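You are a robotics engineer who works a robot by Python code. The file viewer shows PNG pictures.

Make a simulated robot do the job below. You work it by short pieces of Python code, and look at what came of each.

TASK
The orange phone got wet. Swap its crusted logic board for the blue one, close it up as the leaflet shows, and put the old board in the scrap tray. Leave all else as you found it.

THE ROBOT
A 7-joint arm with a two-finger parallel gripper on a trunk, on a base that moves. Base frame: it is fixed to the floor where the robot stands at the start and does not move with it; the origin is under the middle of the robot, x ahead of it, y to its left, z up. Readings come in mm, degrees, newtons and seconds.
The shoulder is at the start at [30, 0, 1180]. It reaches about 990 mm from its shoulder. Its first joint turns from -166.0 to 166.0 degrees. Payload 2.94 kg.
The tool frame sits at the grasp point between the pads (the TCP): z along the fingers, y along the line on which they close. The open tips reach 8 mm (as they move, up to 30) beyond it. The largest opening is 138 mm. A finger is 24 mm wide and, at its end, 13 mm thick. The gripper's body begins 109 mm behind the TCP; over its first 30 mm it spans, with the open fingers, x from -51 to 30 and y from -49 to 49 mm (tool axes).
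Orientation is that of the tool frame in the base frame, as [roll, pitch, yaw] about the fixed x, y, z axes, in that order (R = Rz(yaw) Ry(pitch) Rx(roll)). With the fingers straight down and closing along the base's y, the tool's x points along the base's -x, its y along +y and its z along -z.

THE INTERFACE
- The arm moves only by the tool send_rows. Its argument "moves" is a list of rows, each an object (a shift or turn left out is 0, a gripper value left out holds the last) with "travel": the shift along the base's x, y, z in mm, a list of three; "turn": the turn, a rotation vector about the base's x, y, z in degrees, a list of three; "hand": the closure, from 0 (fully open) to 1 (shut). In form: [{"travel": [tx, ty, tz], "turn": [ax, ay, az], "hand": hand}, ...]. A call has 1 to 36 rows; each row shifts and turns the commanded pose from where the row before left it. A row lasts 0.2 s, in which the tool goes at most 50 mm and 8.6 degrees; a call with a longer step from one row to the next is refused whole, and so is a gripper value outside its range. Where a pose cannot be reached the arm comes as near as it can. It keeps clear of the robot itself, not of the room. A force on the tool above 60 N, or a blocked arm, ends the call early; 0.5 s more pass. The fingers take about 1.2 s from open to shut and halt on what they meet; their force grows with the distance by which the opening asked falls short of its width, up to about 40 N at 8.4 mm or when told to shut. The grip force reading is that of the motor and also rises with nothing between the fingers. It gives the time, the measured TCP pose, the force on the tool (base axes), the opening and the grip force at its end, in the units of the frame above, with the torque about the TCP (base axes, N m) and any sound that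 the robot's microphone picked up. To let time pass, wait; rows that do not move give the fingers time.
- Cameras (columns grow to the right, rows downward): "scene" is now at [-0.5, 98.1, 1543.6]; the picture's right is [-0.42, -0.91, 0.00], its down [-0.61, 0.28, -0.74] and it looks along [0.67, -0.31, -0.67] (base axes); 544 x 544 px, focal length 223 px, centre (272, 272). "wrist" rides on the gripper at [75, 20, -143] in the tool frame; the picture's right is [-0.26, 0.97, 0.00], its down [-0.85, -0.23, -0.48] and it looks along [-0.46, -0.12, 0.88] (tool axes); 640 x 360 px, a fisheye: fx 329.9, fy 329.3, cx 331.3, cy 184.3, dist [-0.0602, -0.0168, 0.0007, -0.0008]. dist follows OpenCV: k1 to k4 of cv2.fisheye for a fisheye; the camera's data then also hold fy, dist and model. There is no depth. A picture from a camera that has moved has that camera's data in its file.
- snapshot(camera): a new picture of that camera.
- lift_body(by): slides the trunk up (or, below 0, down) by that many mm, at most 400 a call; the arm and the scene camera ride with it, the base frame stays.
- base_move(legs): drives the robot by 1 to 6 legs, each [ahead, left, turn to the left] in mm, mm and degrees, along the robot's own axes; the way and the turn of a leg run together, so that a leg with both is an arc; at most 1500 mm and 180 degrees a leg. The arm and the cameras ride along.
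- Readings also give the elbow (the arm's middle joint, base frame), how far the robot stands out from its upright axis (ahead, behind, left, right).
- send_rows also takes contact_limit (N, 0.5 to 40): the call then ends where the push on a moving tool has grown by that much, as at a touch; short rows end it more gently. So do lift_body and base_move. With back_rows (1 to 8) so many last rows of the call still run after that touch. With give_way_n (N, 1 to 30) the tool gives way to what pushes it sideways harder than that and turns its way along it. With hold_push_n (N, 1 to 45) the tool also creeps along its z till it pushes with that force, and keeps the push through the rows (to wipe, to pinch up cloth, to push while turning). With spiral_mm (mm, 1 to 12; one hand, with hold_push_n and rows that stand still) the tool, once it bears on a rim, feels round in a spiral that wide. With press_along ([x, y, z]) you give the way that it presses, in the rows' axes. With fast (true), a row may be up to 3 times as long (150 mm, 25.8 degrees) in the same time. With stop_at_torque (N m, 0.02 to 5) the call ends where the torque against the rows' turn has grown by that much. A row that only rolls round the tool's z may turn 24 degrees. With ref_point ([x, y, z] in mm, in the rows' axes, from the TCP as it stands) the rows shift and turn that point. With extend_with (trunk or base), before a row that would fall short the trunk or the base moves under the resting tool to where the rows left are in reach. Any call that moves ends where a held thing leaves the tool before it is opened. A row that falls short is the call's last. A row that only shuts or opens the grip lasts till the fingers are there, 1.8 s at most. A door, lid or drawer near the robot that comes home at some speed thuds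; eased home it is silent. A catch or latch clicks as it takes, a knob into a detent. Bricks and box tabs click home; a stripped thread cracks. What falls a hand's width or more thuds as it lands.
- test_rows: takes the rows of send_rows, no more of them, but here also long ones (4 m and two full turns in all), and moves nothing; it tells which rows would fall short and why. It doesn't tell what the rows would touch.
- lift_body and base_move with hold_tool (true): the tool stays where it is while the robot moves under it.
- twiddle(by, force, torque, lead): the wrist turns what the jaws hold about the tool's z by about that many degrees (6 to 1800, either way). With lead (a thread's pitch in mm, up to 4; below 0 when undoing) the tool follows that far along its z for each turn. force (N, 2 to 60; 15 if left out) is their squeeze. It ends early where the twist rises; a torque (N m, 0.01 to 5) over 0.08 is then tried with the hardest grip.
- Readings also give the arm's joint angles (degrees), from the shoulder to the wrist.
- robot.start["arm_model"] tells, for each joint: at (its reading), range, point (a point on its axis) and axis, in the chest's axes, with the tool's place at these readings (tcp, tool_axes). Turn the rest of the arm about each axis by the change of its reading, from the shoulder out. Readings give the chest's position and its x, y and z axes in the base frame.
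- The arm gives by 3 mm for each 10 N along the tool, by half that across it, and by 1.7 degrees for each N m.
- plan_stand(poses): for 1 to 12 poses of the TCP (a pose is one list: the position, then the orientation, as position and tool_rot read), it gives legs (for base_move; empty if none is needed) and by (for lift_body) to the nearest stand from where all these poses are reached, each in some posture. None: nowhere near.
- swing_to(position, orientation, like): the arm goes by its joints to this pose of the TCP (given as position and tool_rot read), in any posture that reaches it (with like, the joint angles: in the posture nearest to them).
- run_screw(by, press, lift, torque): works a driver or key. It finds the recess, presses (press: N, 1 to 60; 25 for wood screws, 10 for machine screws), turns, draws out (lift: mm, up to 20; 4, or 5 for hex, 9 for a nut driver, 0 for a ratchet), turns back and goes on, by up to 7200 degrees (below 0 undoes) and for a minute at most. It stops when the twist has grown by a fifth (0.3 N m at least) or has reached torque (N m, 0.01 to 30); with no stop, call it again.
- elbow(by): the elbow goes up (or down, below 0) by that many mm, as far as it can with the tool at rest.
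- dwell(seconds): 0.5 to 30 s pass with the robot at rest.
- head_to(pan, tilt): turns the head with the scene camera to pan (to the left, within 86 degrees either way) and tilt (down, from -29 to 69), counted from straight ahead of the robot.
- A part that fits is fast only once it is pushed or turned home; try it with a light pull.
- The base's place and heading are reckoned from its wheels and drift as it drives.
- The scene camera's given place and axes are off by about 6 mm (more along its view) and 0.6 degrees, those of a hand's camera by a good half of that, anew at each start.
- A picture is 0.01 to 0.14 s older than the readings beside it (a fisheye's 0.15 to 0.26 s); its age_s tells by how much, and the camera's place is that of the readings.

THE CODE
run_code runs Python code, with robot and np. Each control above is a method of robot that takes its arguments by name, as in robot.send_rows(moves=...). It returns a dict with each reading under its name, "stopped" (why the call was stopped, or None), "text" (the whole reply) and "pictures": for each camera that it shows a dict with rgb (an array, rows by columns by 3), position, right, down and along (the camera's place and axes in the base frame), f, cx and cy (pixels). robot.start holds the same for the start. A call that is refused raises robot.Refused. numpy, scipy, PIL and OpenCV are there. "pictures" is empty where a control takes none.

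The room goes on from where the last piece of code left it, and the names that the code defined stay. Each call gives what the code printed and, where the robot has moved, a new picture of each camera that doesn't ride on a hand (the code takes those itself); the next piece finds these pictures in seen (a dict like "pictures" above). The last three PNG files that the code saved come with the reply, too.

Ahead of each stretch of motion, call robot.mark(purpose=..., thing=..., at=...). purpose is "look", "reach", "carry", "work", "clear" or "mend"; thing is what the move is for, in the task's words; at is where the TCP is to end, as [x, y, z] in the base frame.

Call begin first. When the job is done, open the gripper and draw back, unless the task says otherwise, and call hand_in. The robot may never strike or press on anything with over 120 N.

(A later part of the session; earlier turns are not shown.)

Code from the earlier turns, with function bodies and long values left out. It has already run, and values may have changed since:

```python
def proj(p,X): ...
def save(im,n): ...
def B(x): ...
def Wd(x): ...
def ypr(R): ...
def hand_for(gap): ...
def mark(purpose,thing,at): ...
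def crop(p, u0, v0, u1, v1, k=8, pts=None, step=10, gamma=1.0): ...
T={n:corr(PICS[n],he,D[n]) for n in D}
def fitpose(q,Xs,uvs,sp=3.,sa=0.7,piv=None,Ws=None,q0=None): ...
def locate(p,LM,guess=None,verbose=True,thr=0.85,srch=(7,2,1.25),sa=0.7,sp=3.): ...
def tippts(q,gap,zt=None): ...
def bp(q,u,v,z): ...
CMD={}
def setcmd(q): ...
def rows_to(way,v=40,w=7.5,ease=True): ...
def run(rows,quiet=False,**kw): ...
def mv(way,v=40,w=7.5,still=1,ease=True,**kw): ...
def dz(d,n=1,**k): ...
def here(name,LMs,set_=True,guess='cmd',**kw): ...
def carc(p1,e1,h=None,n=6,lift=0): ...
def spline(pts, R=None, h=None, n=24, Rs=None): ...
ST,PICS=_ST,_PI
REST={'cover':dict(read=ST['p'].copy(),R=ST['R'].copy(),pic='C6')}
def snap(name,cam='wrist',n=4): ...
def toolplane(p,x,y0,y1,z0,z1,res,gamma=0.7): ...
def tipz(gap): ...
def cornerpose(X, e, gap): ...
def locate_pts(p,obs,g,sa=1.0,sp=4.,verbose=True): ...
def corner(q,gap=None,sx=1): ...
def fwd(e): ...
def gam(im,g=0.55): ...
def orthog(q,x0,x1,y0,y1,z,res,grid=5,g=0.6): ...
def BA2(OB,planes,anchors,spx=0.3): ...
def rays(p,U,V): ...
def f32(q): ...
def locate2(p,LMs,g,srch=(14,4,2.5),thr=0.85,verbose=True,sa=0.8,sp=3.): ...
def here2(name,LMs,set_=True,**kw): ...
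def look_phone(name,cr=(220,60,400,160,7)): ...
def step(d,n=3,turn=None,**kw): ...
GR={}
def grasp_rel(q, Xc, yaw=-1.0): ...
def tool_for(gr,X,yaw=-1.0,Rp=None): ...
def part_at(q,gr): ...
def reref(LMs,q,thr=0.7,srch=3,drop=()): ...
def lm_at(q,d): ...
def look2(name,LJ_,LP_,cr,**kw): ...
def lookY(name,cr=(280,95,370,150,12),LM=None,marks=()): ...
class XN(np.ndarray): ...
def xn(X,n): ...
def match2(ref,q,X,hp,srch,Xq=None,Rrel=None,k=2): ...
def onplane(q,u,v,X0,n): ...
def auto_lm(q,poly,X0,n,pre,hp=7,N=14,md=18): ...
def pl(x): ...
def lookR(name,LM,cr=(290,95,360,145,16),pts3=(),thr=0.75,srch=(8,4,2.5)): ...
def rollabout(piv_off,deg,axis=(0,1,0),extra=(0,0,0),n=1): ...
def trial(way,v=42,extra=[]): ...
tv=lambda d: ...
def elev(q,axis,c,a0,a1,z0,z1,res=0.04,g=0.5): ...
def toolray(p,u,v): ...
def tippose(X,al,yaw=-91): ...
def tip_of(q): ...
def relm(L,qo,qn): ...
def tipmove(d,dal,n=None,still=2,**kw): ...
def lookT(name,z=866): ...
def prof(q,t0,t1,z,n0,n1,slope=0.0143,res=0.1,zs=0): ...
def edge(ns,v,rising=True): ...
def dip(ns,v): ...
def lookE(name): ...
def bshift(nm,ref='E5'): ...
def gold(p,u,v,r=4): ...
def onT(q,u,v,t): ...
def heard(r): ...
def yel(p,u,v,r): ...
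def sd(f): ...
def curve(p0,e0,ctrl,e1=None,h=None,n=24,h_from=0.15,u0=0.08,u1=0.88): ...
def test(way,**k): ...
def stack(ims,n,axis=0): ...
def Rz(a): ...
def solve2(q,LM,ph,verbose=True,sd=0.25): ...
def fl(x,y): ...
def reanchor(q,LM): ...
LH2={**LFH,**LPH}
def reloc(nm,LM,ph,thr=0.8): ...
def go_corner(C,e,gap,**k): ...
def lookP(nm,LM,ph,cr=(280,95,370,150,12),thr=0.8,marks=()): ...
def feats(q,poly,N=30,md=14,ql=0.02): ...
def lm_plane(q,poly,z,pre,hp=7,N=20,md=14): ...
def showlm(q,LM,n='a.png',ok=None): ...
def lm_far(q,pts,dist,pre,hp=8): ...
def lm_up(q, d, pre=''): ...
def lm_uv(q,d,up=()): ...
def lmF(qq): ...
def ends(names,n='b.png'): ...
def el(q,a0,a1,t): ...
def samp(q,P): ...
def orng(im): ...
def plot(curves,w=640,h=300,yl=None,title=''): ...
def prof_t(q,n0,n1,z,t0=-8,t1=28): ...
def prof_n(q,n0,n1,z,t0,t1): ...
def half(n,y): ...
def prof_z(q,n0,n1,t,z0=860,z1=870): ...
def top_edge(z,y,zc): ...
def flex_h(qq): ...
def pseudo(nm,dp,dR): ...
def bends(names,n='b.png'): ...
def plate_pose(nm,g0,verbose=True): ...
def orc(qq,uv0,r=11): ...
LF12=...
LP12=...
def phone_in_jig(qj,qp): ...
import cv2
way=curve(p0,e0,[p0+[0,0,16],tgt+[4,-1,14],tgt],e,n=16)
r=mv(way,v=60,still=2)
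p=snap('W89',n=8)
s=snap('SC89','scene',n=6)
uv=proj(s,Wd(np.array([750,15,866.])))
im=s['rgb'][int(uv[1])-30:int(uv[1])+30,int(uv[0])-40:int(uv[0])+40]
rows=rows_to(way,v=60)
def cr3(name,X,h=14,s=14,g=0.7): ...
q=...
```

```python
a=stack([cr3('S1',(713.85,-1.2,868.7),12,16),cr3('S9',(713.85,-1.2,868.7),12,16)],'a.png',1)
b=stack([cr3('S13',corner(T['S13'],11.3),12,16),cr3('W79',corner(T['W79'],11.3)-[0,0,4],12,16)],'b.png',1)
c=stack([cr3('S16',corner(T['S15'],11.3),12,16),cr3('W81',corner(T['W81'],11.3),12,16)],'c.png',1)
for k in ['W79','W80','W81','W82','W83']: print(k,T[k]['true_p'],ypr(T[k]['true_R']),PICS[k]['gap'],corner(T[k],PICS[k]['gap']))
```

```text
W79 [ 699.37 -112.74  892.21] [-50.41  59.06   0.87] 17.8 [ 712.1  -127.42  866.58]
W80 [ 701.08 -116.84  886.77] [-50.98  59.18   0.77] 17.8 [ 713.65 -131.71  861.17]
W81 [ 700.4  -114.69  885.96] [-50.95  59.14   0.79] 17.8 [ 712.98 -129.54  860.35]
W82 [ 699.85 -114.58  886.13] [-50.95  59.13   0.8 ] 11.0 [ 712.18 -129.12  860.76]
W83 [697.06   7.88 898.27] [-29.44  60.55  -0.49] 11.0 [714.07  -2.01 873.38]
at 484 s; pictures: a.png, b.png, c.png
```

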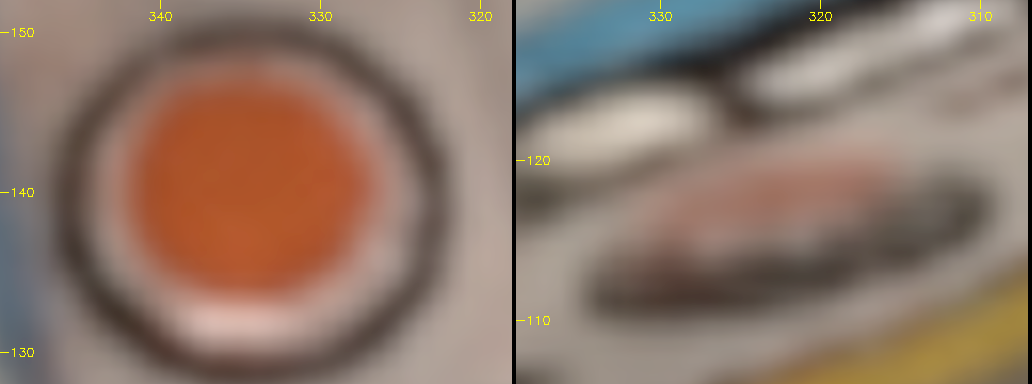

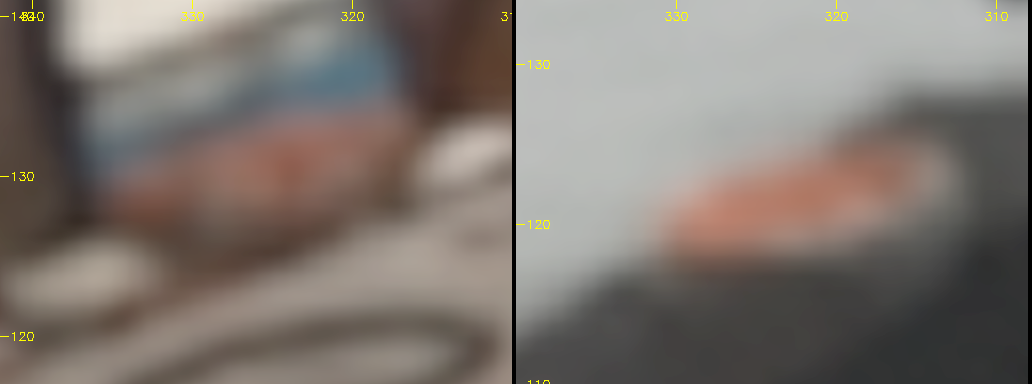

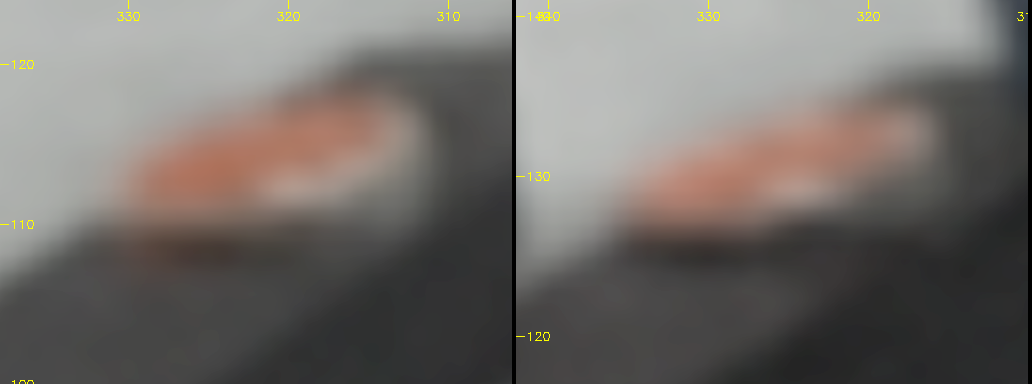

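```python
for k,v in REST.items():
    print(k,{a:(b if not isinstance(b,np.ndarray) or b.ndim==1 else ypr(b)) for a,b in v.items()} if isinstance(v,dict) else v)
print({k:(type(v)) for k,v in GR.items()})
for k in T:
    if k[0]=='W' and not k.endswith('p'):
        q=T[k]
        try: print(k,np.round(q['true_p'],1),np.round(ypr(q['true_R']),0),PICS[k]['gap'],end=' | ')
        except: pass
```

```text
cover {'read': array([898.27, 209.07, 884.5 ]), 'R': array([-0.2, -0.3, -0.1]), 'pic': 'C6'}
sensor_pick {'pic': 'S12', 'E': [-30, 60, 0]}
sensor {'read': array([ 700.46, -115.6 ,  885.4 ]), 'R': array([-49.7,  59.4,   0.1]), 'cmd': array([ 700.15, -114.62,  885.66]), 'E': [-50, 60, 0], 'pic': 'S15'}
plate {'read': array([ 772.94, -147.47,  885.8 ]), 'R': array([-92.5,  59.9,  -1.2]), 'cmd': array([ 771.96, -146.34,  884.13]), 'cmdR': array([-92.93,  59.7 ,  -0.93]), 'pic': 'A16'}
battery {'read': array([ 738.58, -298.17,  887.1 ]), 'R': array([-90.7,  59.9,   0.3]), 'cmd': array([ 738.88, -297.38,  885.71]), 'cmdR': array([-91.2 ,  60.25,   0.37]), 'pic': 'B9', 'hover': {'read': array([ 738.65, -300.43,  897.2 ]), 'R': array([[ 0.01,  1.  , -0.01],
       [ 0.5 , -0.01, -0.87],
       [-0.87,  0.  , -0.5 ]]), 'cmd': array([ 738.88, -297.38,  897.71])}}
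flex {'read': array([ 745.96, -206.09,  884.2 ]), 'R': array([-90.6,  59.8,   0.4]), 'cmd': array([ 745.17, -204.45,  882.56]), 'cmdR': array([-91.11,  60.08,   0.48]), 'pic': 'F6'}
yellow {'read': array([653.75, -92.77, 889.5 ]), 'R': array([-91.2,  59.7,   0.4]), 'true': array([654.59, -92.15, 888.86]), 'trueR': array([-91.44,  59.9 ,   0.31]), 'pic': 'Y12'}
blue {'read': array([ 653.3 , -135.75,  891.1 ]), 'R': array([-90.7,  60.1,  -0.1]), 'true': array([ 653.36, -133.8 ,  889.48]), 'trueR': array([-90.83,  60.36,  -0.27]), 'pic': 'U10'}
red {'read': array([ 593.05, -219.09,  889.7 ]), 'R': array([-90.4,  60.3,  -0.3]), 'true': array([ 592.52, -217.69,  889.39]), 'trueR': array([-90.5 ,  60.57,  -0.68]), 'pic': 'R8'}
white {'read': array([591.68, -88.78, 888.4 ]), 'R': array([-90.3,  59.3,  -0.3]), 'true': array([591.17, -87.28, 888.17]), 'trueR': array([-90.48,  59.59,  -0.44]), 'pic': 'H13'}
pry {'read': array([650.25, 217.13, 884.1 ]), 'R': array([-90.6,  -0.4,   0.3]), 'cmd': array([650. , 219.5, 883. ]), 'cmdR': array([-90.5,  -0. ,   0. ]), 'pic': 'T2'}
{'plate': <class 'dict'>, 'battery': <class 'dict'>, 'flex': <class 'dict'>, 'yellow': <class 'dict'>, 'blue': <class 'dict'>, 'red': <class 'dict'>, 'white': <class 'dict'>}
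W2 [589.8 -85.6 897.8] [-90.  60.  -1.] 12.8 | W3 [592.5 -87.5 888.2] [-90.  60.  -1.] 12.8 | W4 [592.4 -87.4 887.9] [-90.  60.  -1.] 12.8 | W5 [590.9 -87.9 887.9] [-90.  60.  -1.] 12.8 | W6 [591.2 -88.  887.9] [-90.  60.  -1.] 7.7 | W7 [718.  -13.  896.2] [-2. 60.  1.] 7.7 | W8 [719.6 -10.2 893.3] [-2. 60.  0.] 7.7 | W9 [719.5 -10.4 890.4] [-2. 60.  0.] 7.7 | W10 [720.  -10.2 889.3] [-2. 60.  0.] 7.7 | W11 [ 593.5 -214.6  898.8] [-90.  61.  -1.] 12.4 | W12 [ 592.9 -217.3  889.4] [-90.  60.  -1.] 12.4 | W13 [ 592.8 -217.3  889.5] [-90.  60.  -1.] 5.9 | W14 [736.8  16.5 898.9] [-93.  60.   1.] 5.9 | W15 [738.6  17.7 894.4] [-92.  60.   1.] 5.9 | W16 [738.3  17.5 892.9] [-92.  60.   1.] 5.9 | W17 [737.4  18.  892.8] [-92.  60.   1.] 5.9 | W18 [737.1  17.8 891.6] [-92.  60.   1.] 5.9 | W19 [737.2  17.7 893.5] [-92.  60.   0.] 5.9 | W20 [ 651.5 -134.4  898.4] [-90.  61.  -1.] 12.7 | W21 [ 653.7 -133.1  888.6] [-90.  61.  -1.] 12.7 | W22 [ 653.7 -133.1  888.8] [-90.  61.  -1.] 12.7 | W23 [ 653.7 -133.   889.9] [-90.  61.  -1.] 12.7 | W24 [ 654.  -134.4  888.8] [-90.  61.  -1.] 12.7 | W25 [ 654.  -134.4  888.9] [-90.  60.  -1.] 7.3 | W26 [738.2  29.4 896.6] [-90.  60.  -1.] 7.3 | W27 [738.5  26.8 894.5] [-91.  60.  -0.] 7.3 | W28 [738.7  27.7 893.4] [-91.  60.  -0.] 7.3 | W29 [737.4  28.  892.4] [-91.  60.  -0.] 7.3 | W30 [737.6  27.8 891.3] [-91.  60.  -0.] 7.3 | W31 [656.4 -91.7 894.8] [-91.  60.   0.] 15.4 | W32 [653.5 -92.4 889.6] [-92.  60.   1.] 15.4 | W33 [653.5 -92.4 888.4] [-92.  60.   1.] 15.4 | W34 [653.6 -92.3 888.4] [-92.  60.   1.] 9.6 | W35 [737.7  37.9 896.5] [-91.  60.   0.] 9.6 | W36 [737.6  40.7 894.8] [-91.  60.   1.] 9.6 | W37 [737.5  40.5 892.6] [-91.  60.   1.] 9.6 | W38 [737.   40.6 891.7] [-91.  60.   1.] 9.6 | W39 [736.2  41.  891.9] [-91.  60.   1.]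 12.2 | W40 [737.1  41.7 896.9] [-91.  60.   1.] 0.0 | W41 [737.4  40.4 892.4] [-92.  60.   1.] 0.0 | W42 [ 746.1 -203.   890. ] [-90.  60.  -3.] 105.5 | W43 [ 744.1 -204.3  882.8] [-90.  60.  -1.] 105.5 | W44 [ 744.9 -204.2  882. ] [-91.  60.  -1.] 105.5 | W45 [ 745.  -204.3  882.2] [-91.  60.  -1.] 98.5 | W46 [660.1  21.6 894.7] [-91.  60.   1.] 98.5 | W47 [660.   22.7 886.8] [-91.  60.   0.] 98.5 | W48 [660.   22.8 886.4] [-91.  60.   0.] 98.5 | W49 [660.   22.9 886.2] [-91.  60.   0.] 98.5 | W50 [660.1  23.  886. ] [-91.  61.   0.] 98.5 | W51 [660.1  22.2 886.6] [-91.  60.   0.] 98.5 | W52 [660.   21.8 886.6] [-91.  60.   0.] 98.5 | W53 [659.4  21.2 888. ] [-90.  60.  -0.] 98.5 | W54 [660.4  21.5 886.4] [-90.  60.   0.] 98.5 | W55 [660.4  21.7 887.8] [-90.  60.   0.] 98.5 | W56 [660.  23. 888.] [-90.  60.   0.] 98.5 | W57 [660.   22.9 886.4] [-90.  60.   0.] 98.5 | W58 [660.   23.2 885.8] [-90.  61.   0.] 98.5 | W59 [660.   22.9 886.4] [-90.  60.  -0.] 98.5 | W60 [659.9  26.8 894.2] [-91.  60.   0.] 0.2 | W61 [660.2  26.4 886.9] [-91.  60.   1.] 0.2 | W62 [ 737.4 -295.4  893.2] [-91.  60.  -1.] 87.2 | W63 [ 738.9 -295.7  886.3] [-91.  60.  -0.] 87.2 | W64 [ 739.  -295.7  885.3] [-91.  60.  -0.] 87.2 | W65 [ 739.  -295.6  885.5] [-92.  60.   0.] 80.1 | W66 [659.6  11.8 897.6] [-92.  60.   1.] 80.1 | W67 [660.   15.3 892.6] [-92.  60.   1.] 80.1 | W68 [660.5  15.9 889.5] [-92.  60.   1.] 80.1 | W69 [660.4  15.6 888.4] [-92.  60.   1.] 80.1 | W70 [ 771.4 -145.8  890.7] [-93.  59.  -1.] 32.6 | W71 [ 772.5 -146.6  884.4] [-93.  60.  -1.] 32.6 | W72 [ 772.1 -145.1  884.6] [-93.  60.  -1.] 32.6 | W73 [ 772.1 -145.2  884.7] [-93.  60.  -1.] 25.1 | W74 [718.2 -13.9 897.4] [-94.  60.  -1.] 25.1 | W75 [718.2 -12.5 893.7] [-94.  60.  -1.] 25.1 | W76 [718.3 -12.5 891.8] [-94.  60.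  -1.] 25.1 | W77 [718.2 -12.5 890.6] [-94.  60.  -1.] 25.1 | W78 [718.  -12.4 890.3] [-94.  60.  -1.] 26.8 | W79 [ 699.4 -112.7  892.2] [-50.  59.   1.] 17.8 | W80 [ 701.1 -116.8  886.8] [-51.  59.   1.] 17.8 | W81 [ 700.4 -114.7  886. ] [-51.  59.   1.] 17.8 | W82 [ 699.9 -114.6  886.1] [-51.  59.   1.] 11.0 | W83 [697.1   7.9 898.3] [-29.  61.  -0.] 11.0 | W84 [753.8  20.6 891.6] [-29.  61.  -0.] 11.0 | W85 [753.8  20.6 891.6] [-29.  61.  -0.] 11.0 | W86 [744.5  21.7 892.2] [-29.  61.  -1.] 11.0 | W87 [741.4  21.5 891.8] [-29.  61.  -0.] 11.0 | W88 [700.1  10.1 898.4] [-30.  60.   0.] 7.9 |
at 484 s; pictures: none, as the robot has not moved
```

```python
for nm in [k for k in list(globals()) if k.startswith('L') and isinstance(globals()[k],dict)]:
    LM=globals()[nm]
    try:
        refs={}
        for k,(ref,X,hp) in LM.items():
            key=(tuple(np.round(ref['true_p'],0)),tuple(np.round(ypr(ref['true_R']),0))) if 'true_p' in ref else 'x'
            refs[key]=refs.get(key,0)+1
        print(nm,len(LM),[(tuple(map(float,k[0])),tuple(map(float,k[1])),v) if k!='x' else (k,v) for k,v in refs.items()])
    except Exception as e: print(nm,len(LM),'ERR',e)
print(LP12 if not isinstance(LP12,dict) else list(LP12))
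print(list(LF12))
```

```text
LU 42 [((653.0, -134.0, 889.0), (-91.0, 60.0, -0.0), 42)]
LM 42 [((653.0, -134.0, 889.0), (-91.0, 60.0, -0.0), 42)]
LMC 4 [('x', 4)]
LM0 19 [('x', 19)]
LMB 5 [((712.0, 3.0, 906.0), (-1.0, -0.0, 1.0), 5)]
LM1 22 [((712.0, 3.0, 906.0), (-1.0, -0.0, 1.0), 22)]
LMP 5 [((712.0, 3.0, 906.0), (-1.0, -0.0, 1.0), 5)]
LMK 2 [((712.0, 3.0, 906.0), (-1.0, -0.0, 1.0), 2)]
LM9 15 [((697.0, 9.0, 900.0), (-30.0, 60.0, -0.0), 15)]
LA 19 [((716.0, -14.0, 897.0), (-93.0, 60.0, -1.0), 19)]
LAp 5 [((716.0, -14.0, 897.0), (-93.0, 60.0, -1.0), 5)]
LAc 2 [((716.0, -14.0, 897.0), (-93.0, 60.0, -1.0), 2)]
LAb 4 [((716.0, -14.0, 897.0), (-93.0, 60.0, -1.0), 4)]
LAall 30 [((716.0, -14.0, 897.0), (-93.0, 60.0, -1.0), 30)]
LJ 12 [((716.0, -14.0, 897.0), (-93.0, 60.0, -1.0), 12)]
LPh 14 [((716.0, -14.0, 897.0), (-93.0, 60.0, -1.0), 14)]
LJtop 15 [((671.0, 15.0, 908.0), (0.0, 0.0, 0.0), 11), ((661.0, -5.0, 898.0), (-89.0, 45.0, -0.0), 4)]
LJb 13 [((661.0, 13.0, 895.0), (-91.0, 60.0, -0.0), 13)]
LPb 9 [((661.0, 13.0, 895.0), (-91.0, 60.0, 0.0), 9)]
LBb 4 [((661.0, 13.0, 895.0), (-91.0, 60.0, 0.0), 4)]
LJ1 14 [((685.0, -29.0, 890.0), (-91.0, 31.0, -0.0), 14)]
LP1 16 [((685.0, -28.0, 891.0), (-91.0, 31.0, -0.0), 16)]
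LPq 5 [((716.0, -14.0, 897.0), (-93.0, 60.0, -1.0), 5)]
LLA 22 [((716.0, -14.0, 897.0), (-93.0, 60.0, -1.0), 22)]
LLY 20 [((737.0, 38.0, 902.0), (-91.0, 60.0, -0.0), 20)]
LY 43 [((655.0, -92.0, 889.0), (-91.0, 60.0, 0.0), 43)]
LMY 28 [((737.0, 38.0, 902.0), (-91.0, 60.0, -0.0), 28)]
LR 51 [((685.0, -28.0, 891.0), (-91.0, 31.0, -0.0), 15), ((685.0, -29.0, 890.0), (-91.0, 31.0, -0.0), 14), ((716.0, -14.0, 897.0), (-93.0, 60.0, -1.0), 22)]
LMY2 62 [((737.0, 38.0, 902.0), (-91.0, 60.0, -0.0), 28), ((716.0, -14.0, 897.0), (-93.0, 60.0, -1.0), 34)]
LLR 18 [((656.0, -92.0, 897.0), (-92.0, 60.0, 0.0), 18)]
LM_R 59 [((656.0, -92.0, 897.0), (-92.0, 60.0, 0.0), 18), ((716.0, -14.0, 897.0), (-93.0, 60.0, -1.0), 22), ((685.0, -29.0, 890.0), (-91.0, 31.0, -0.0), 12), ((685.0, -28.0, 891.0), (-91.0, 31.0, -0.0), 7)]
LLU 16 [((653.0, -133.0, 896.0), (-90.0, 60.0, -1.0), 16)]
LM_R2 38 [((653.0, -133.0, 896.0), (-90.0, 60.0, -1.0), 16), ((656.0, -92.0, 897.0), (-92.0, 60.0, 0.0), 18), ((685.0, -29.0, 890.0), (-91.0, 31.0, -0.0), 4)]
LH 87 [((716.0, -14.0, 897.0), (-93.0, 60.0, -1.0), 22), ((656.0, -92.0, 897.0), (-92.0, 60.0, 0.0), 18), ((737.0, 38.0, 902.0), (-91.0, 60.0, -0.0), 20), ((685.0, -29.0, 890.0), (-91.0, 31.0, -0.0), 14), ((685.0, -28.0, 891.0), (-91.0, 31.0, -0.0), 13)]
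LLH 18 [((718.0, -14.0, 897.0), (-1.0, 60.0, 1.0), 18)]
LMH 28 [((718.0, -14.0, 897.0), (-1.0, 60.0, 1.0), 28)]
LM_R3 73 [((716.0, -14.0, 897.0), (-93.0, 60.0, -1.0), 22), ((656.0, -92.0, 897.0), (-92.0, 60.0, 0.0), 18), ((653.0, -133.0, 896.0), (-90.0, 60.0, -1.0), 16), ((685.0, -29.0, 890.0), (-91.0, 31.0, -0.0), 11), ((685.0, -28.0, 891.0), (-91.0, 31.0, -0.0), 6)]
LT 1 [((667.0, -1.0, 892.0), (-1.0, -0.0, 0.0), 1)]
LB 7 [((680.0, -20.0, 893.0), (-91.0, 25.0, -0.0), 7)]
LT3 11 [((721.0, 55.0, 948.0), (-90.0, -55.0, 2.0), 11)]
LT3j 8 [((721.0, 55.0, 948.0), (-90.0, -55.0, 2.0), 8)]
LF 42 [((745.0, -204.0, 883.0), (-91.0, 60.0, -1.0), 42)]
LT4 13 [((723.0, 57.0, 946.0), (-91.0, -54.0, 1.0), 13)]
LBd 6 [((723.0, 57.0, 946.0), (-91.0, -54.0, 1.0), 6)]
LTall 54 [((723.0, 57.0, 946.0), (-91.0, -54.0, 1.0), 13), ((685.0, -29.0, 890.0), (-91.0, 31.0, -0.0), 14), ((685.0, -28.0, 891.0), (-91.0, 31.0, -0.0), 7), ((737.0, 38.0, 902.0), (-91.0, 60.0, -0.0), 20)]
LRK 12 [((650.0, 217.0, 884.0), (-91.0, -0.0, 0.0), 12)]
LFr 10 [((685.0, -28.0, 891.0), (-91.0, 31.0, -0.0), 10)]
LJJ 53 [((685.0, -29.0, 890.0), (-91.0, 31.0, -0.0), 11), ((716.0, -14.0, 897.0), (-93.0, 60.0, -1.0), 22), ((737.0, 38.0, 902.0), (-91.0, 60.0, -0.0), 20)]
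LM_R4 62 [((653.0, -133.0, 896.0), (-90.0, 60.0, -1.0), 16), ((656.0, -92.0, 897.0), (-92.0, 60.0, 0.0), 18), ((716.0, -14.0, 897.0), (-93.0, 60.0, -1.0), 22), ((711.0, -36.0, 913.0), (-91.0, 23.0, -0.0), 6)]
LPH 15 [((719.0, -11.0, 890.0), (-1.0, 60.0, 0.0), 15)]
LFH 22 [((719.0, -11.0, 890.0), (-1.0, 60.0, 0.0), 22)]
LH2 37 [((719.0, -11.0, 890.0), (-1.0, 60.0, 0.0), 37)]
LR8 36 [((593.0, -218.0, 889.0), (-91.0, 61.0, -1.0), 36)]
LP4 13 [((737.0, 18.0, 891.0), (-92.0, 60.0, 1.0), 13)]
LF4 57 [((737.0, 38.0, 902.0), (-91.0, 60.0, -0.0), 26), ((716.0, -14.0, 897.0), (-93.0, 60.0, -1.0), 31)]
L4 70 [((737.0, 38.0, 902.0), (-91.0, 60.0, -0.0), 26), ((716.0, -14.0, 897.0), (-93.0, 60.0, -1.0), 31), ((737.0, 18.0, 891.0), (-92.0, 60.0, 1.0), 13)]
LPU 13 [((738.0, 29.0, 892.0), (-91.0, 60.0, 0.0), 13)]
LFU 57 [((738.0, 29.0, 892.0), (-91.0, 60.0, 0.0), 57)]
L6 70 [((738.0, 29.0, 892.0), (-91.0, 60.0, 0.0), 70)]
LPY 12 [((738.0, 41.0, 893.0), (-91.0, 60.0, -0.0), 12)]
LFY 56 [((738.0, 41.0, 893.0), (-91.0, 60.0, -0.0), 56)]
L9 68 [((738.0, 41.0, 893.0), (-91.0, 60.0, -0.0), 68)]
LF5 42 [((743.0, -206.0, 885.0), (-91.0, 60.0, -1.0), 42)]
LP3 11 [((660.0, 22.0, 887.0), (-91.0, 60.0, -0.0), 11)]
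LF3 32 [((660.0, 22.0, 887.0), (-91.0, 60.0, -0.0), 32)]
L3 43 [((660.0, 22.0, 887.0), (-91.0, 60.0, -0.0), 43)]
LB1 17 [((685.0, -28.0, 891.0), (-91.0, 31.0, -0.0), 17)]
LB2 14 [((661.0, 13.0, 895.0), (-91.0, 60.0, -0.0), 14)]
LF2 11 [((660.0, 18.0, 893.0), (-92.0, 60.0, -0.0), 11)]
LB9 36 [((738.0, -297.0, 886.0), (-91.0, 60.0, -0.0), 36)]
LBat 9 [((660.0, 14.0, 888.0), (-91.0, 60.0, 0.0), 9)]
LBat9 8 [((738.0, -297.0, 886.0), (-91.0, 60.0, -0.0), 8)]
LBat9h 8 [('x', 8)]
LF4b 32 [((660.0, 14.0, 888.0), (-91.0, 60.0, 0.0), 32)]
LP4b 9 [((660.0, 14.0, 888.0), (-91.0, 60.0, 0.0), 9)]
L4b 41 [((660.0, 14.0, 888.0), (-91.0, 60.0, 0.0), 41)]
LMx 9 [((660.0, 14.0, 888.0), (-91.0, 60.0, 0.0), 9)]
LA16 42 [((772.0, -146.0, 884.0), (-93.0, 60.0, -1.0), 42)]
LPl 8 [((718.0, -13.0, 890.0), (-94.0, 60.0, -0.0), 8)]
LF11 38 [((718.0, -13.0, 890.0), (-94.0, 60.0, -0.0), 38)]
LP11 11 [((718.0, -13.0, 890.0), (-94.0, 60.0, -0.0), 11)]
L11 49 [((718.0, -13.0, 890.0), (-94.0, 60.0, -0.0), 49)]
LS 45 [((700.0, -115.0, 886.0), (-51.0, 59.0, 1.0), 45)]
LF12 39 [((698.0, 8.0, 892.0), (-30.0, 60.0, -0.0), 39)]
LP12 16 [((698.0, 8.0, 892.0), (-30.0, 60.0, -0.0), 16)]
L12 55 [((698.0, 8.0, 892.0), (-30.0, 60.0, -0.0), 55)]
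LP13 16 [((698.0, 8.0, 898.0), (-29.0, 60.0, -0.0), 16)]
['red', 'red2', 'usb', 'vib', 'spk', 'spk2', 'pcb', 'sim', 'bt1', 'bt2', 'yl', 'bl', 'pat', 'fc', 'ys', 'nc']
['sNL', 'sNR', 'sFL', 'gFL', 'gNL', 'gNLi', 'mat', 'm2', 'r1', 'r2', 'r3', 'r4', 'rb', 'r5', 'r6', 'g0', 'g1', 'g2', 'g3', 'g4', 'g5', 'g6', 'g7', 'g8', 'g9', 'g10', 'g11', 'g12', 'g13', 'h0', 'h1', 'h2', 'h3', 'h4', 'h5', 'h6', 'h7', 'i0', 'i1']
at 484 s; pictures: none, as the robot has not moved
```

```python
setcmd(T['W88'])
e1=np.array([-1,50,0.])
tgt=cornerpose([744,6,890],e1,18)
mark('mend','sensor',cornerpose([751,6,864],e1,18))
p0=CMD['p'].copy(); e0=ypr(CMD['R'])
way=curve(p0,e0,[p0+[0,0,14],tgt],e1,h=hand_for(18),n=16,h_from=0.3)
rows=rows_to(way,v=12); print(len(rows)); 
for x in rows: print(np.round(B(np.array(x.get('travel',[0,0,0]))),1),np.round(x.get('turn',[0,0,0]),1),x.get('hand'))
test(way,v=12)
```

```text
6
[ 0.6 -0.1  3.9] [0.5 0.6 2.3] None
[ 2.6 -0.3  4.5] [1.4 1.8 6.7] 0.8695652173913043
[ 4.6 -0.6  4. ] [1.1 1.9 6.7] 0.8695652173913043
[ 6.6 -0.9  3.4] [0.9 2.1 6.7] 0.8695652173913043
[ 8.8 -1.2  2.9] [0.6 1.9 6. ] 0.8695652173913043
[ 5.5 -0.7  1.3] [0.  0.  0.1] 0.8695652173913043
6 every row is in reach
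at 484 s; pictures: scene
```

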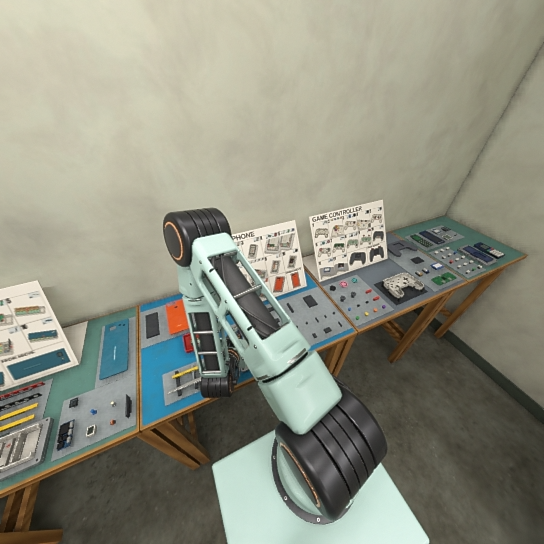

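```python
r=mv(way,v=12,still=2)
q=lookR('W90',LH2,cr=(285,55,375,105,14),pts3=[(751,6,866)],srch=(10,5,2.5))
save(PICS['W90']['rgb'],'a.png')
```

```text
t 486.0 p [729.68   7.43 918.9 ] ypr [-0.9 49.3  0.3] F [-0.27  0.65  0.4 ] M [-0.01  0.02  0.04] gap 17.9 grip 0.1 stop None
    ['mean force: [-0.2, -0.06, 0.08]', "joints allow a turn about the tool's z of: [280.0, -280.0]"]
    cmd [728.85   6.26 918.38] [-1. 50.  0.] est [728.39   7.35 917.76]
true [728.32   4.63 916.94] [-1.1  50.31  0.5 ] corner [743.63   4.6  888.65] | -read [-1.36 -2.8  -1.96] | n 21 med 0.31 bad ['bt1'] sd [0.27 0.36 0.36]
at 486 s; pictures: scene, b.png, a.png
```

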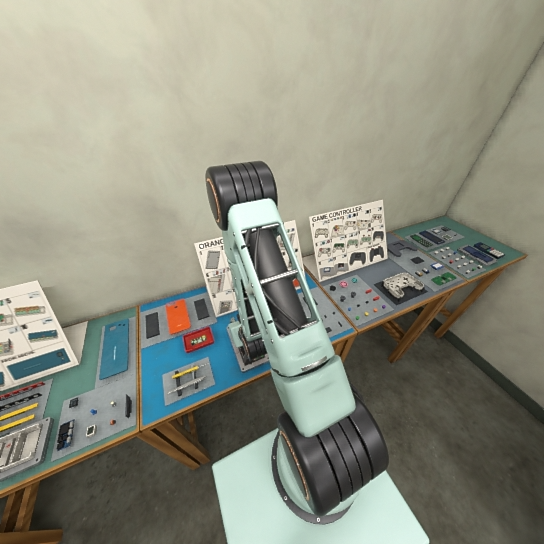

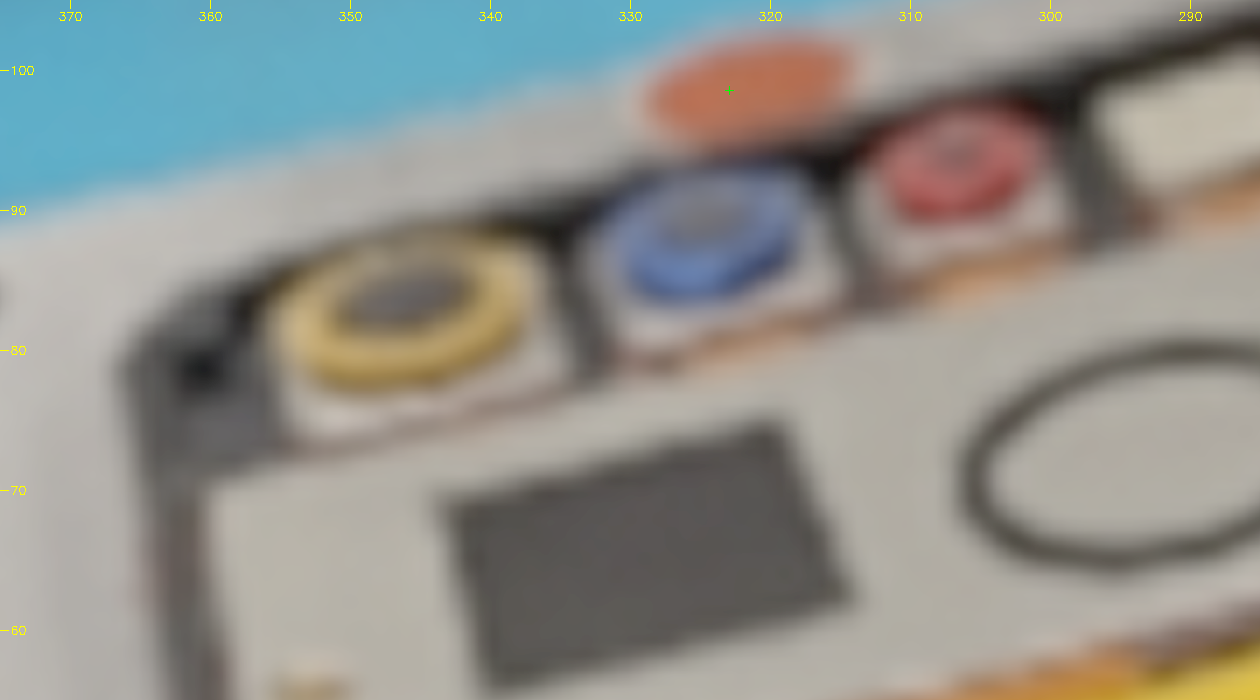

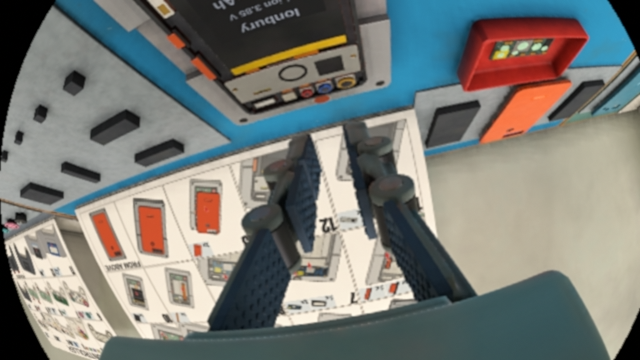

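```python
p=snap('W90b',n=8); q2=dict(q); q2['rgb']=p['rgb']
im=orthog(q2,700,766,-25,35,865.8,0.075)
save(im,'a.png')
# blob
sub=p['rgb'][88:108,308:335].astype(float); w=np.clip(sub[...,0]-sub[...,2]-25,0,None)*(sub[...,1]>0.5*sub[...,0])
yy,xx=np.mgrid[88:108,308:335]; m=(yy>93.5+(327-xx)*0.2)
w=np.clip(w,0,45)*m; u=(w*xx).sum()/w.sum(); v=(w*yy).sum()/w.sum(); print(u,v)
for z in [865.5,865.8,866.5,867.3]: print(z,onplane(q,u,v,np.array([0,0,z]),np.array([0,0,1.])))
print(tipz(18),tipz(11),hand_for(8.3))
```

```text
321.0894382022472 98.32404494382023
865.5 [750.99   4.96 865.5 ]
865.8 [750.42   5.02 865.8 ]
866.5 [749.07   5.15 866.5 ]
867.3 [747.54   5.31 867.3 ]
29.85417527999327 29.375663908260464 0.9398550724637681
at 486 s; pictures: a.png
```

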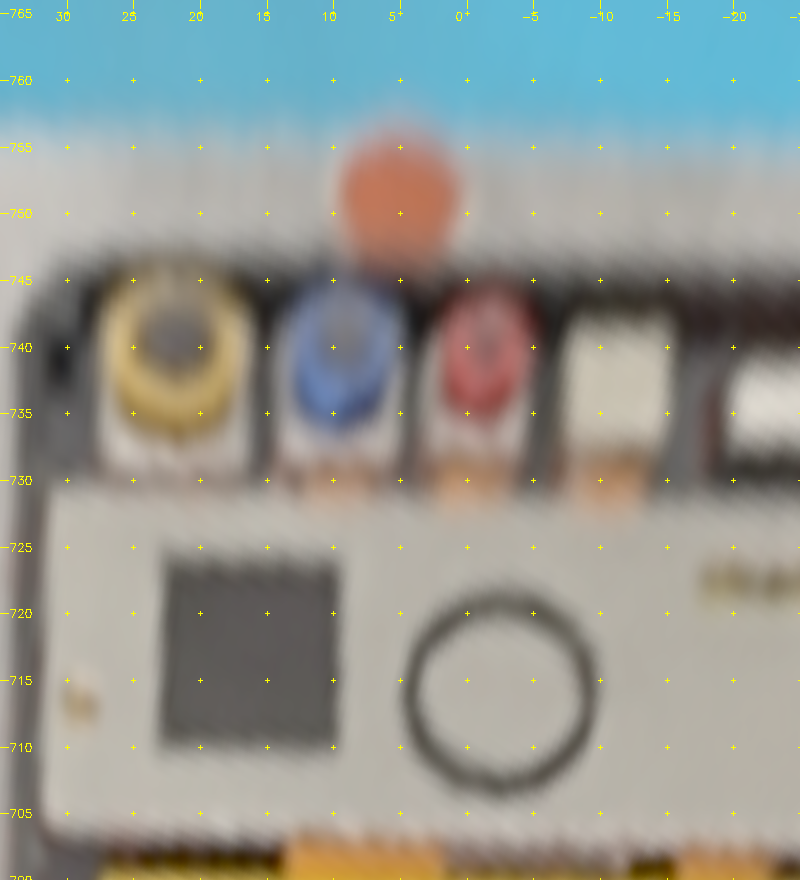

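```python
setcmd(q)
Cg=np.array([751.6,5.0,864.1])
tgt=cornerpose(Cg+[0,0,4.5],e1,18)
p0=CMD['p'].copy(); e0=ypr(CMD['R'])
way=curve(p0,e0,[tgt+[0,0,8],tgt],e1,n=12)
r=mv(way,v=7,still=2)
q=lookR('W91',LH2,cr=(295,100,365,145,17),pts3=[(750.9,5,865.8)],srch=(10,5,2.5))
```

```text
t 487.5 p [736.94   6.52 899.4 ] ypr [-0.8 49.3 -0.4] F [-0.04 -0.63 -0.1 ] M [-0.02  0.05  0.  ] gap 17.9 grip 0.0 stop None
    ['mean force: [-0.21, -0.15, -0.11]', "joints allow a turn about the tool's z of: [280.0, -270.0]"]
    cmd [736.45   5.26 896.98] [-1. 50.  0.] est [735.58   3.72 897.44]
true [736.13   5.69 898.72] [-1.26 50.07 -0.1 ] corner [751.31   5.31 870.36] | -read [-0.81 -0.83 -0.68] | n 20 med 0.16 bad [] sd [0.18 0.28 0.22]
at 488 s; pictures: scene, b.png
```

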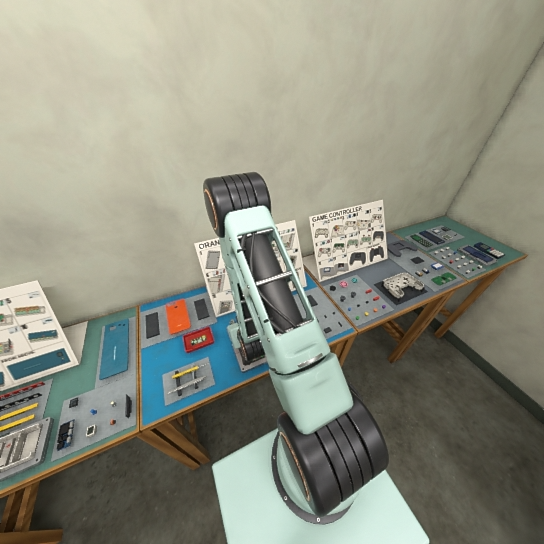

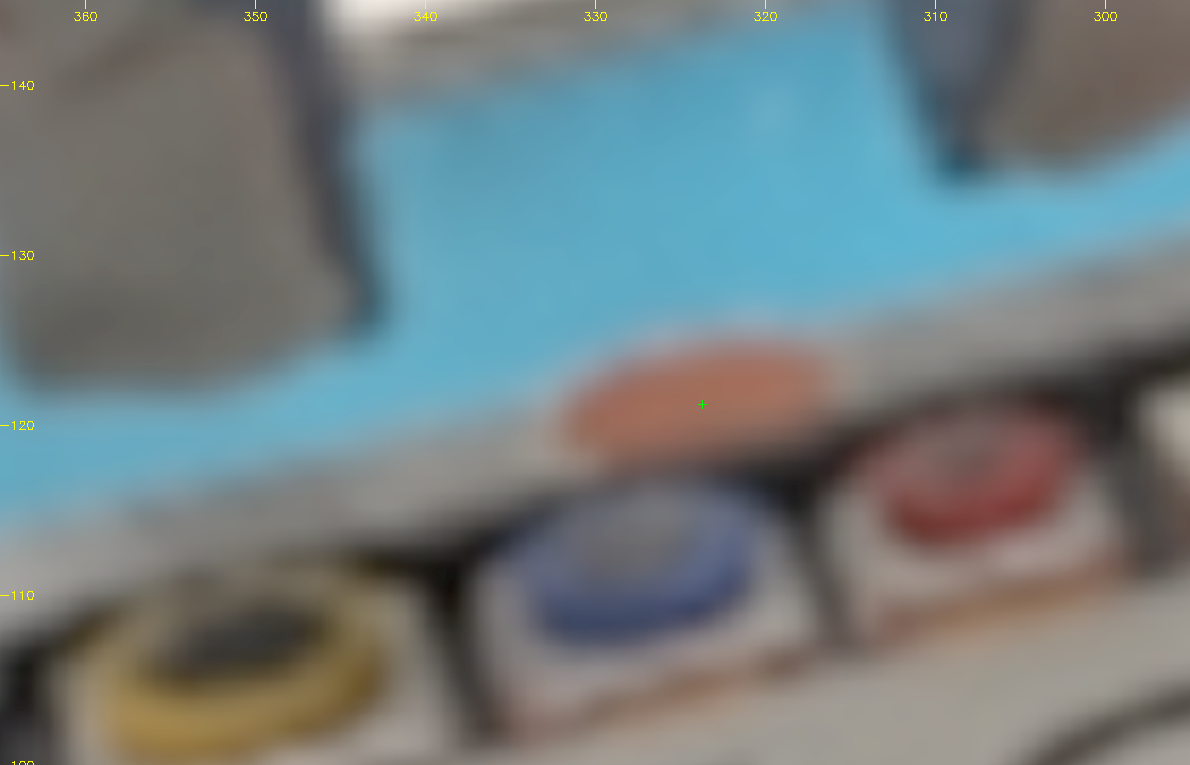

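```python
setcmd(q)
r=run([tv([0.05,-0.03,-1.6]) for _ in range(4)]+[{},{}],contact_limit=2.5)
q=lookR('W92',LH2,cr=(295,105,365,150,17),pts3=[(751.0,5.2,865.8)],srch=(10,5,2.5))
```

```text
t 488.9 p [736.19   6.23 893.2 ] ypr [-0.8 49.2 -0.4] F [-0.03  0.1  -0.7 ] M [ 0.04  0.02 -0.02] gap 17.9 grip 0.0 stop None
    ['mean force: [0.11, 0.01, 0.08]', "joints allow a turn about the tool's z of: [280.0, -270.0]"]
    cmd [736.33   5.57 892.32] [-1.26 50.07 -0.1 ] est [735.38   5.4  892.52]
true [735.43   4.77 892.47] [-1.23 50.05 -0.11] corner [750.6    4.38 864.1 ] | -read [-0.76 -1.46 -0.73] | n 20 med 0.18 bad ['bt1'] sd [0.2  0.29 0.21]
at 489 s; pictures: scene, b.png
```

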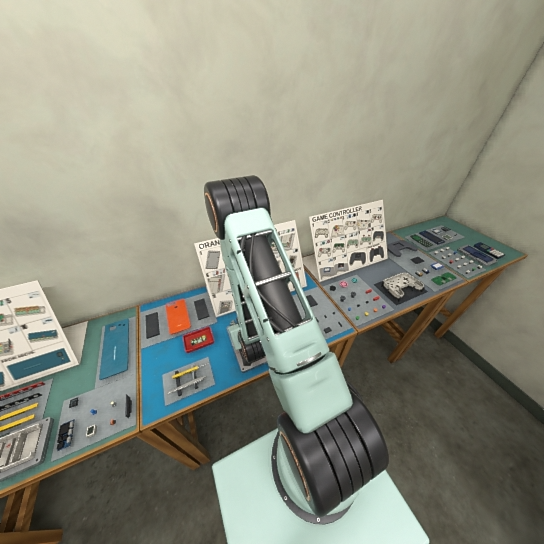

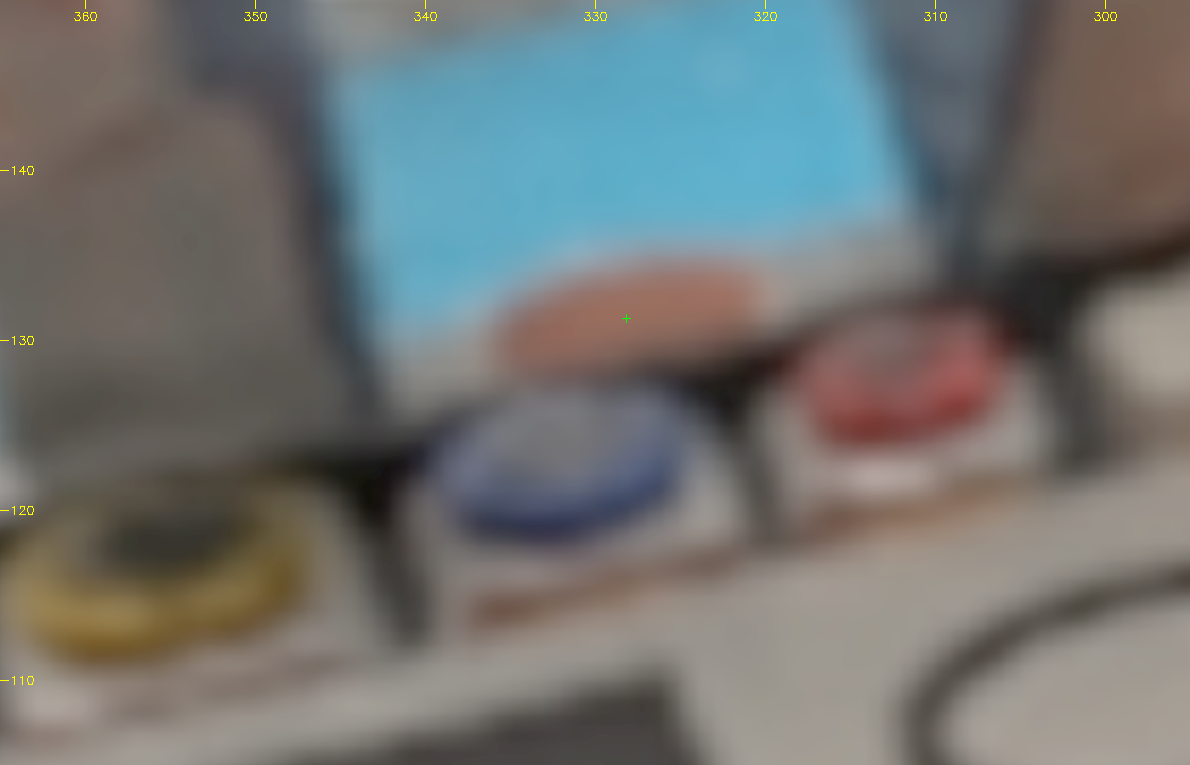

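```python
r=run([tv([0.3,0.2,-0.4]) for _ in range(3)]+[{},{},{}],contact_limit=2.5)
q=lookR('W93',LH2,cr=(295,105,365,150,17),pts3=[(751.0,5.2,865.8)],srch=(10,5,2.5))
```

```text
t 490.4 p [737.93   7.5  892.3 ] ypr [-0.9 49.2 -0.3] F [-0.33 -0.71 -0.4 ] M [-0.01 -0.03  0.01] gap 17.9 grip 0.0 stop stopped in row 5: the force on the tool changed by as much as was asked; the commanded pose now lies on the row's line, as far along as the tool got
    ['mean force: [-0.54, -0.47, 2.36]', "joints allow a turn about the tool's z of: [280.0, -270.0]", "stopped in row 5: the force on the tool changed by as much as was asked; the commanded pose now lies on the row's line, as far along as the tool got"]
    cmd [737.12   6.67 891.62] [-1.36 49.97  0.  ] est [737.12   6.67 891.62]
true [735.84   5.78 891.57] [-1.3  50.09 -0.03] corner [751.03   5.42 863.22] | -read [-2.09 -1.72 -0.73] | n 20 med 0.17 bad [] sd [0.2 0.3 0.2]
at 490 s; pictures: scene, b.png
```

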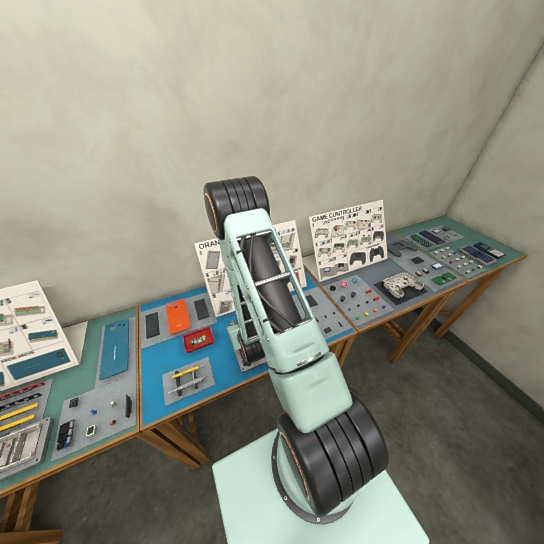

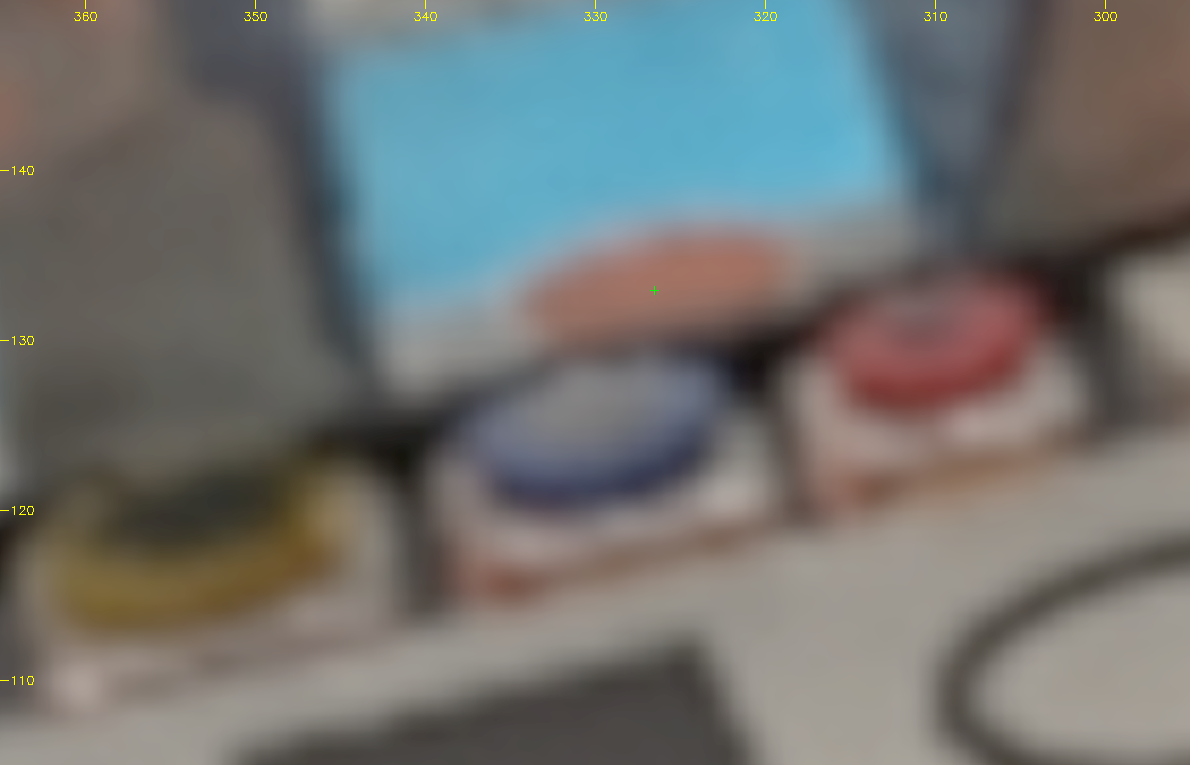

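```python
r=run([{'hand':hand_for(13)},{'hand':hand_for(8.2)},{},{}])
q=lookR('W94',LH2,cr=(295,105,365,150,17),pts3=[(751.0,5.2,865.8)],srch=(10,5,2.5))
```

```text
t 491.6 p [737.8    7.57 892.2 ] ypr [-0.9 49.2 -0.3] F [0.27 0.17 0.2 ] M [0.   0.03 0.03] gap 7.5 grip 0.1 stop None
    ['mean force: [0.18, 0.03, 0.14]', "joints allow a turn about the tool's z of: [280.0, -270.0]"]
    cmd [737.12   6.67 891.62] [-1.36 49.97  0.  ] est [737.     6.74 891.52]
true [735.86   5.73 891.47] [-1.29 50.1  -0.06] corner [750.46   5.37 863.61] | -read [-1.95 -1.84 -0.73] | n 20 med 0.18 bad [] sd [0.17 0.24 0.17]
at 492 s; pictures: scene, b.png
```

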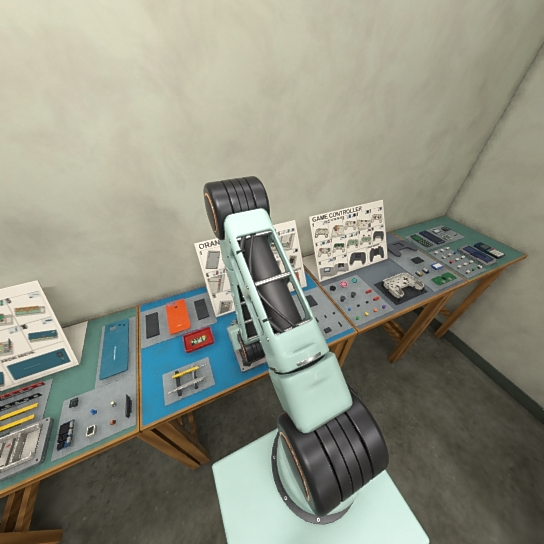

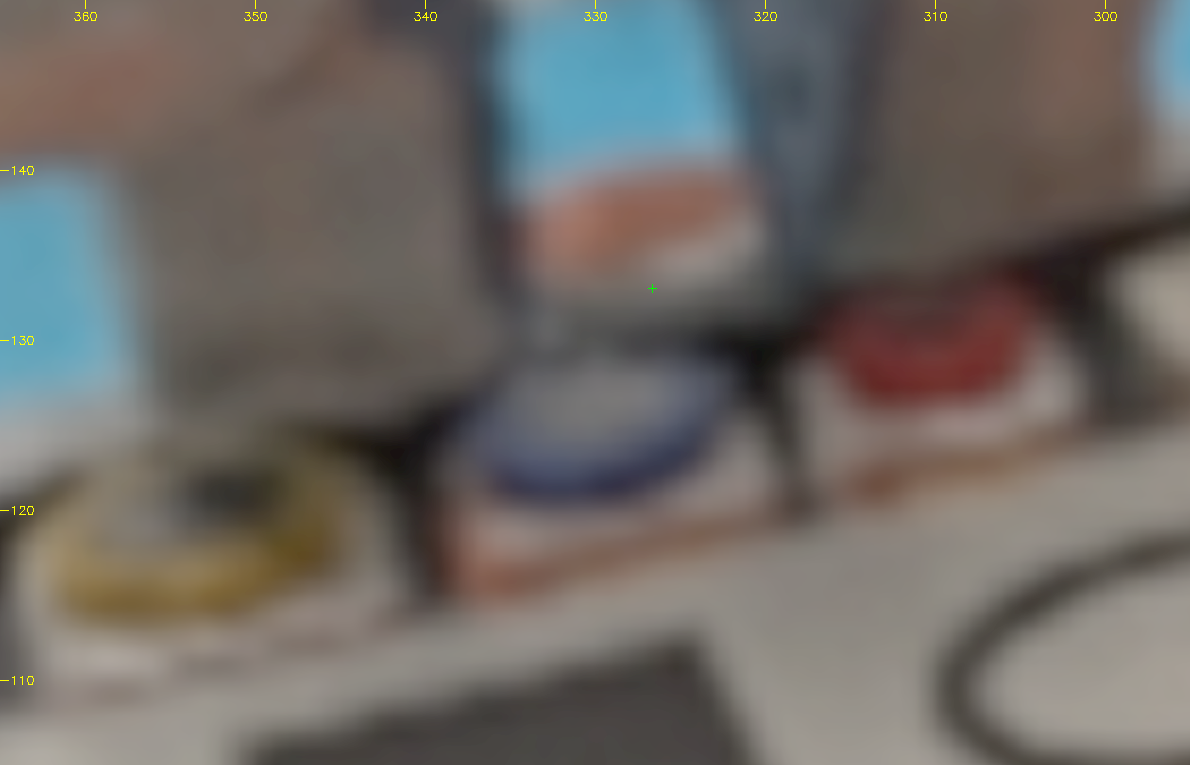

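```python
for z in [865.5,865.8,866.2]: print(z,[onplane(q,u,v,np.array([0,0,z]),np.array([0,0,1.])) for u,v in [(327.3,136.7),(326.3,140.2),(328,133.8)]])
p=snap('W94b',n=8); q2=dict(q); q2['rgb']=p['rgb']
save(orthog(q2,725,775,-15,25,865.8,0.06),'a.png')
save(crop(p,310,122,345,146,32,gamma=0.7),'b.png')
save(stack([crop(PICS['W82'],308,120,345,142,16,gamma=0.7),crop(PICS['S12'],308,120,345,142,16,gamma=0.7)],'c.png',1),'c.png') if False else stack([crop(PICS['W82'],308,120,345,142,16,gamma=0.7),crop(PICS['S12'],308,120,345,142,16,gamma=0.7)],'c.png',1)
```

```text
865.5 [array([757.5 ,   4.32, 865.5 ]), array([762.67,   2.67, 865.5 ]), array([753.36,   5.56, 865.5 ])]
865.8 [array([756.72,   4.42, 865.8 ]), array([761.86,   2.78, 865.8 ]), array([752.6 ,   5.66, 865.8 ])]
866.2 [array([755.67,   4.55, 866.2 ]), array([760.79,   2.92, 866.2 ]), array([751.58,   5.78, 866.2 ])]
at 492 s; pictures: a.png, b.png, c.png
```

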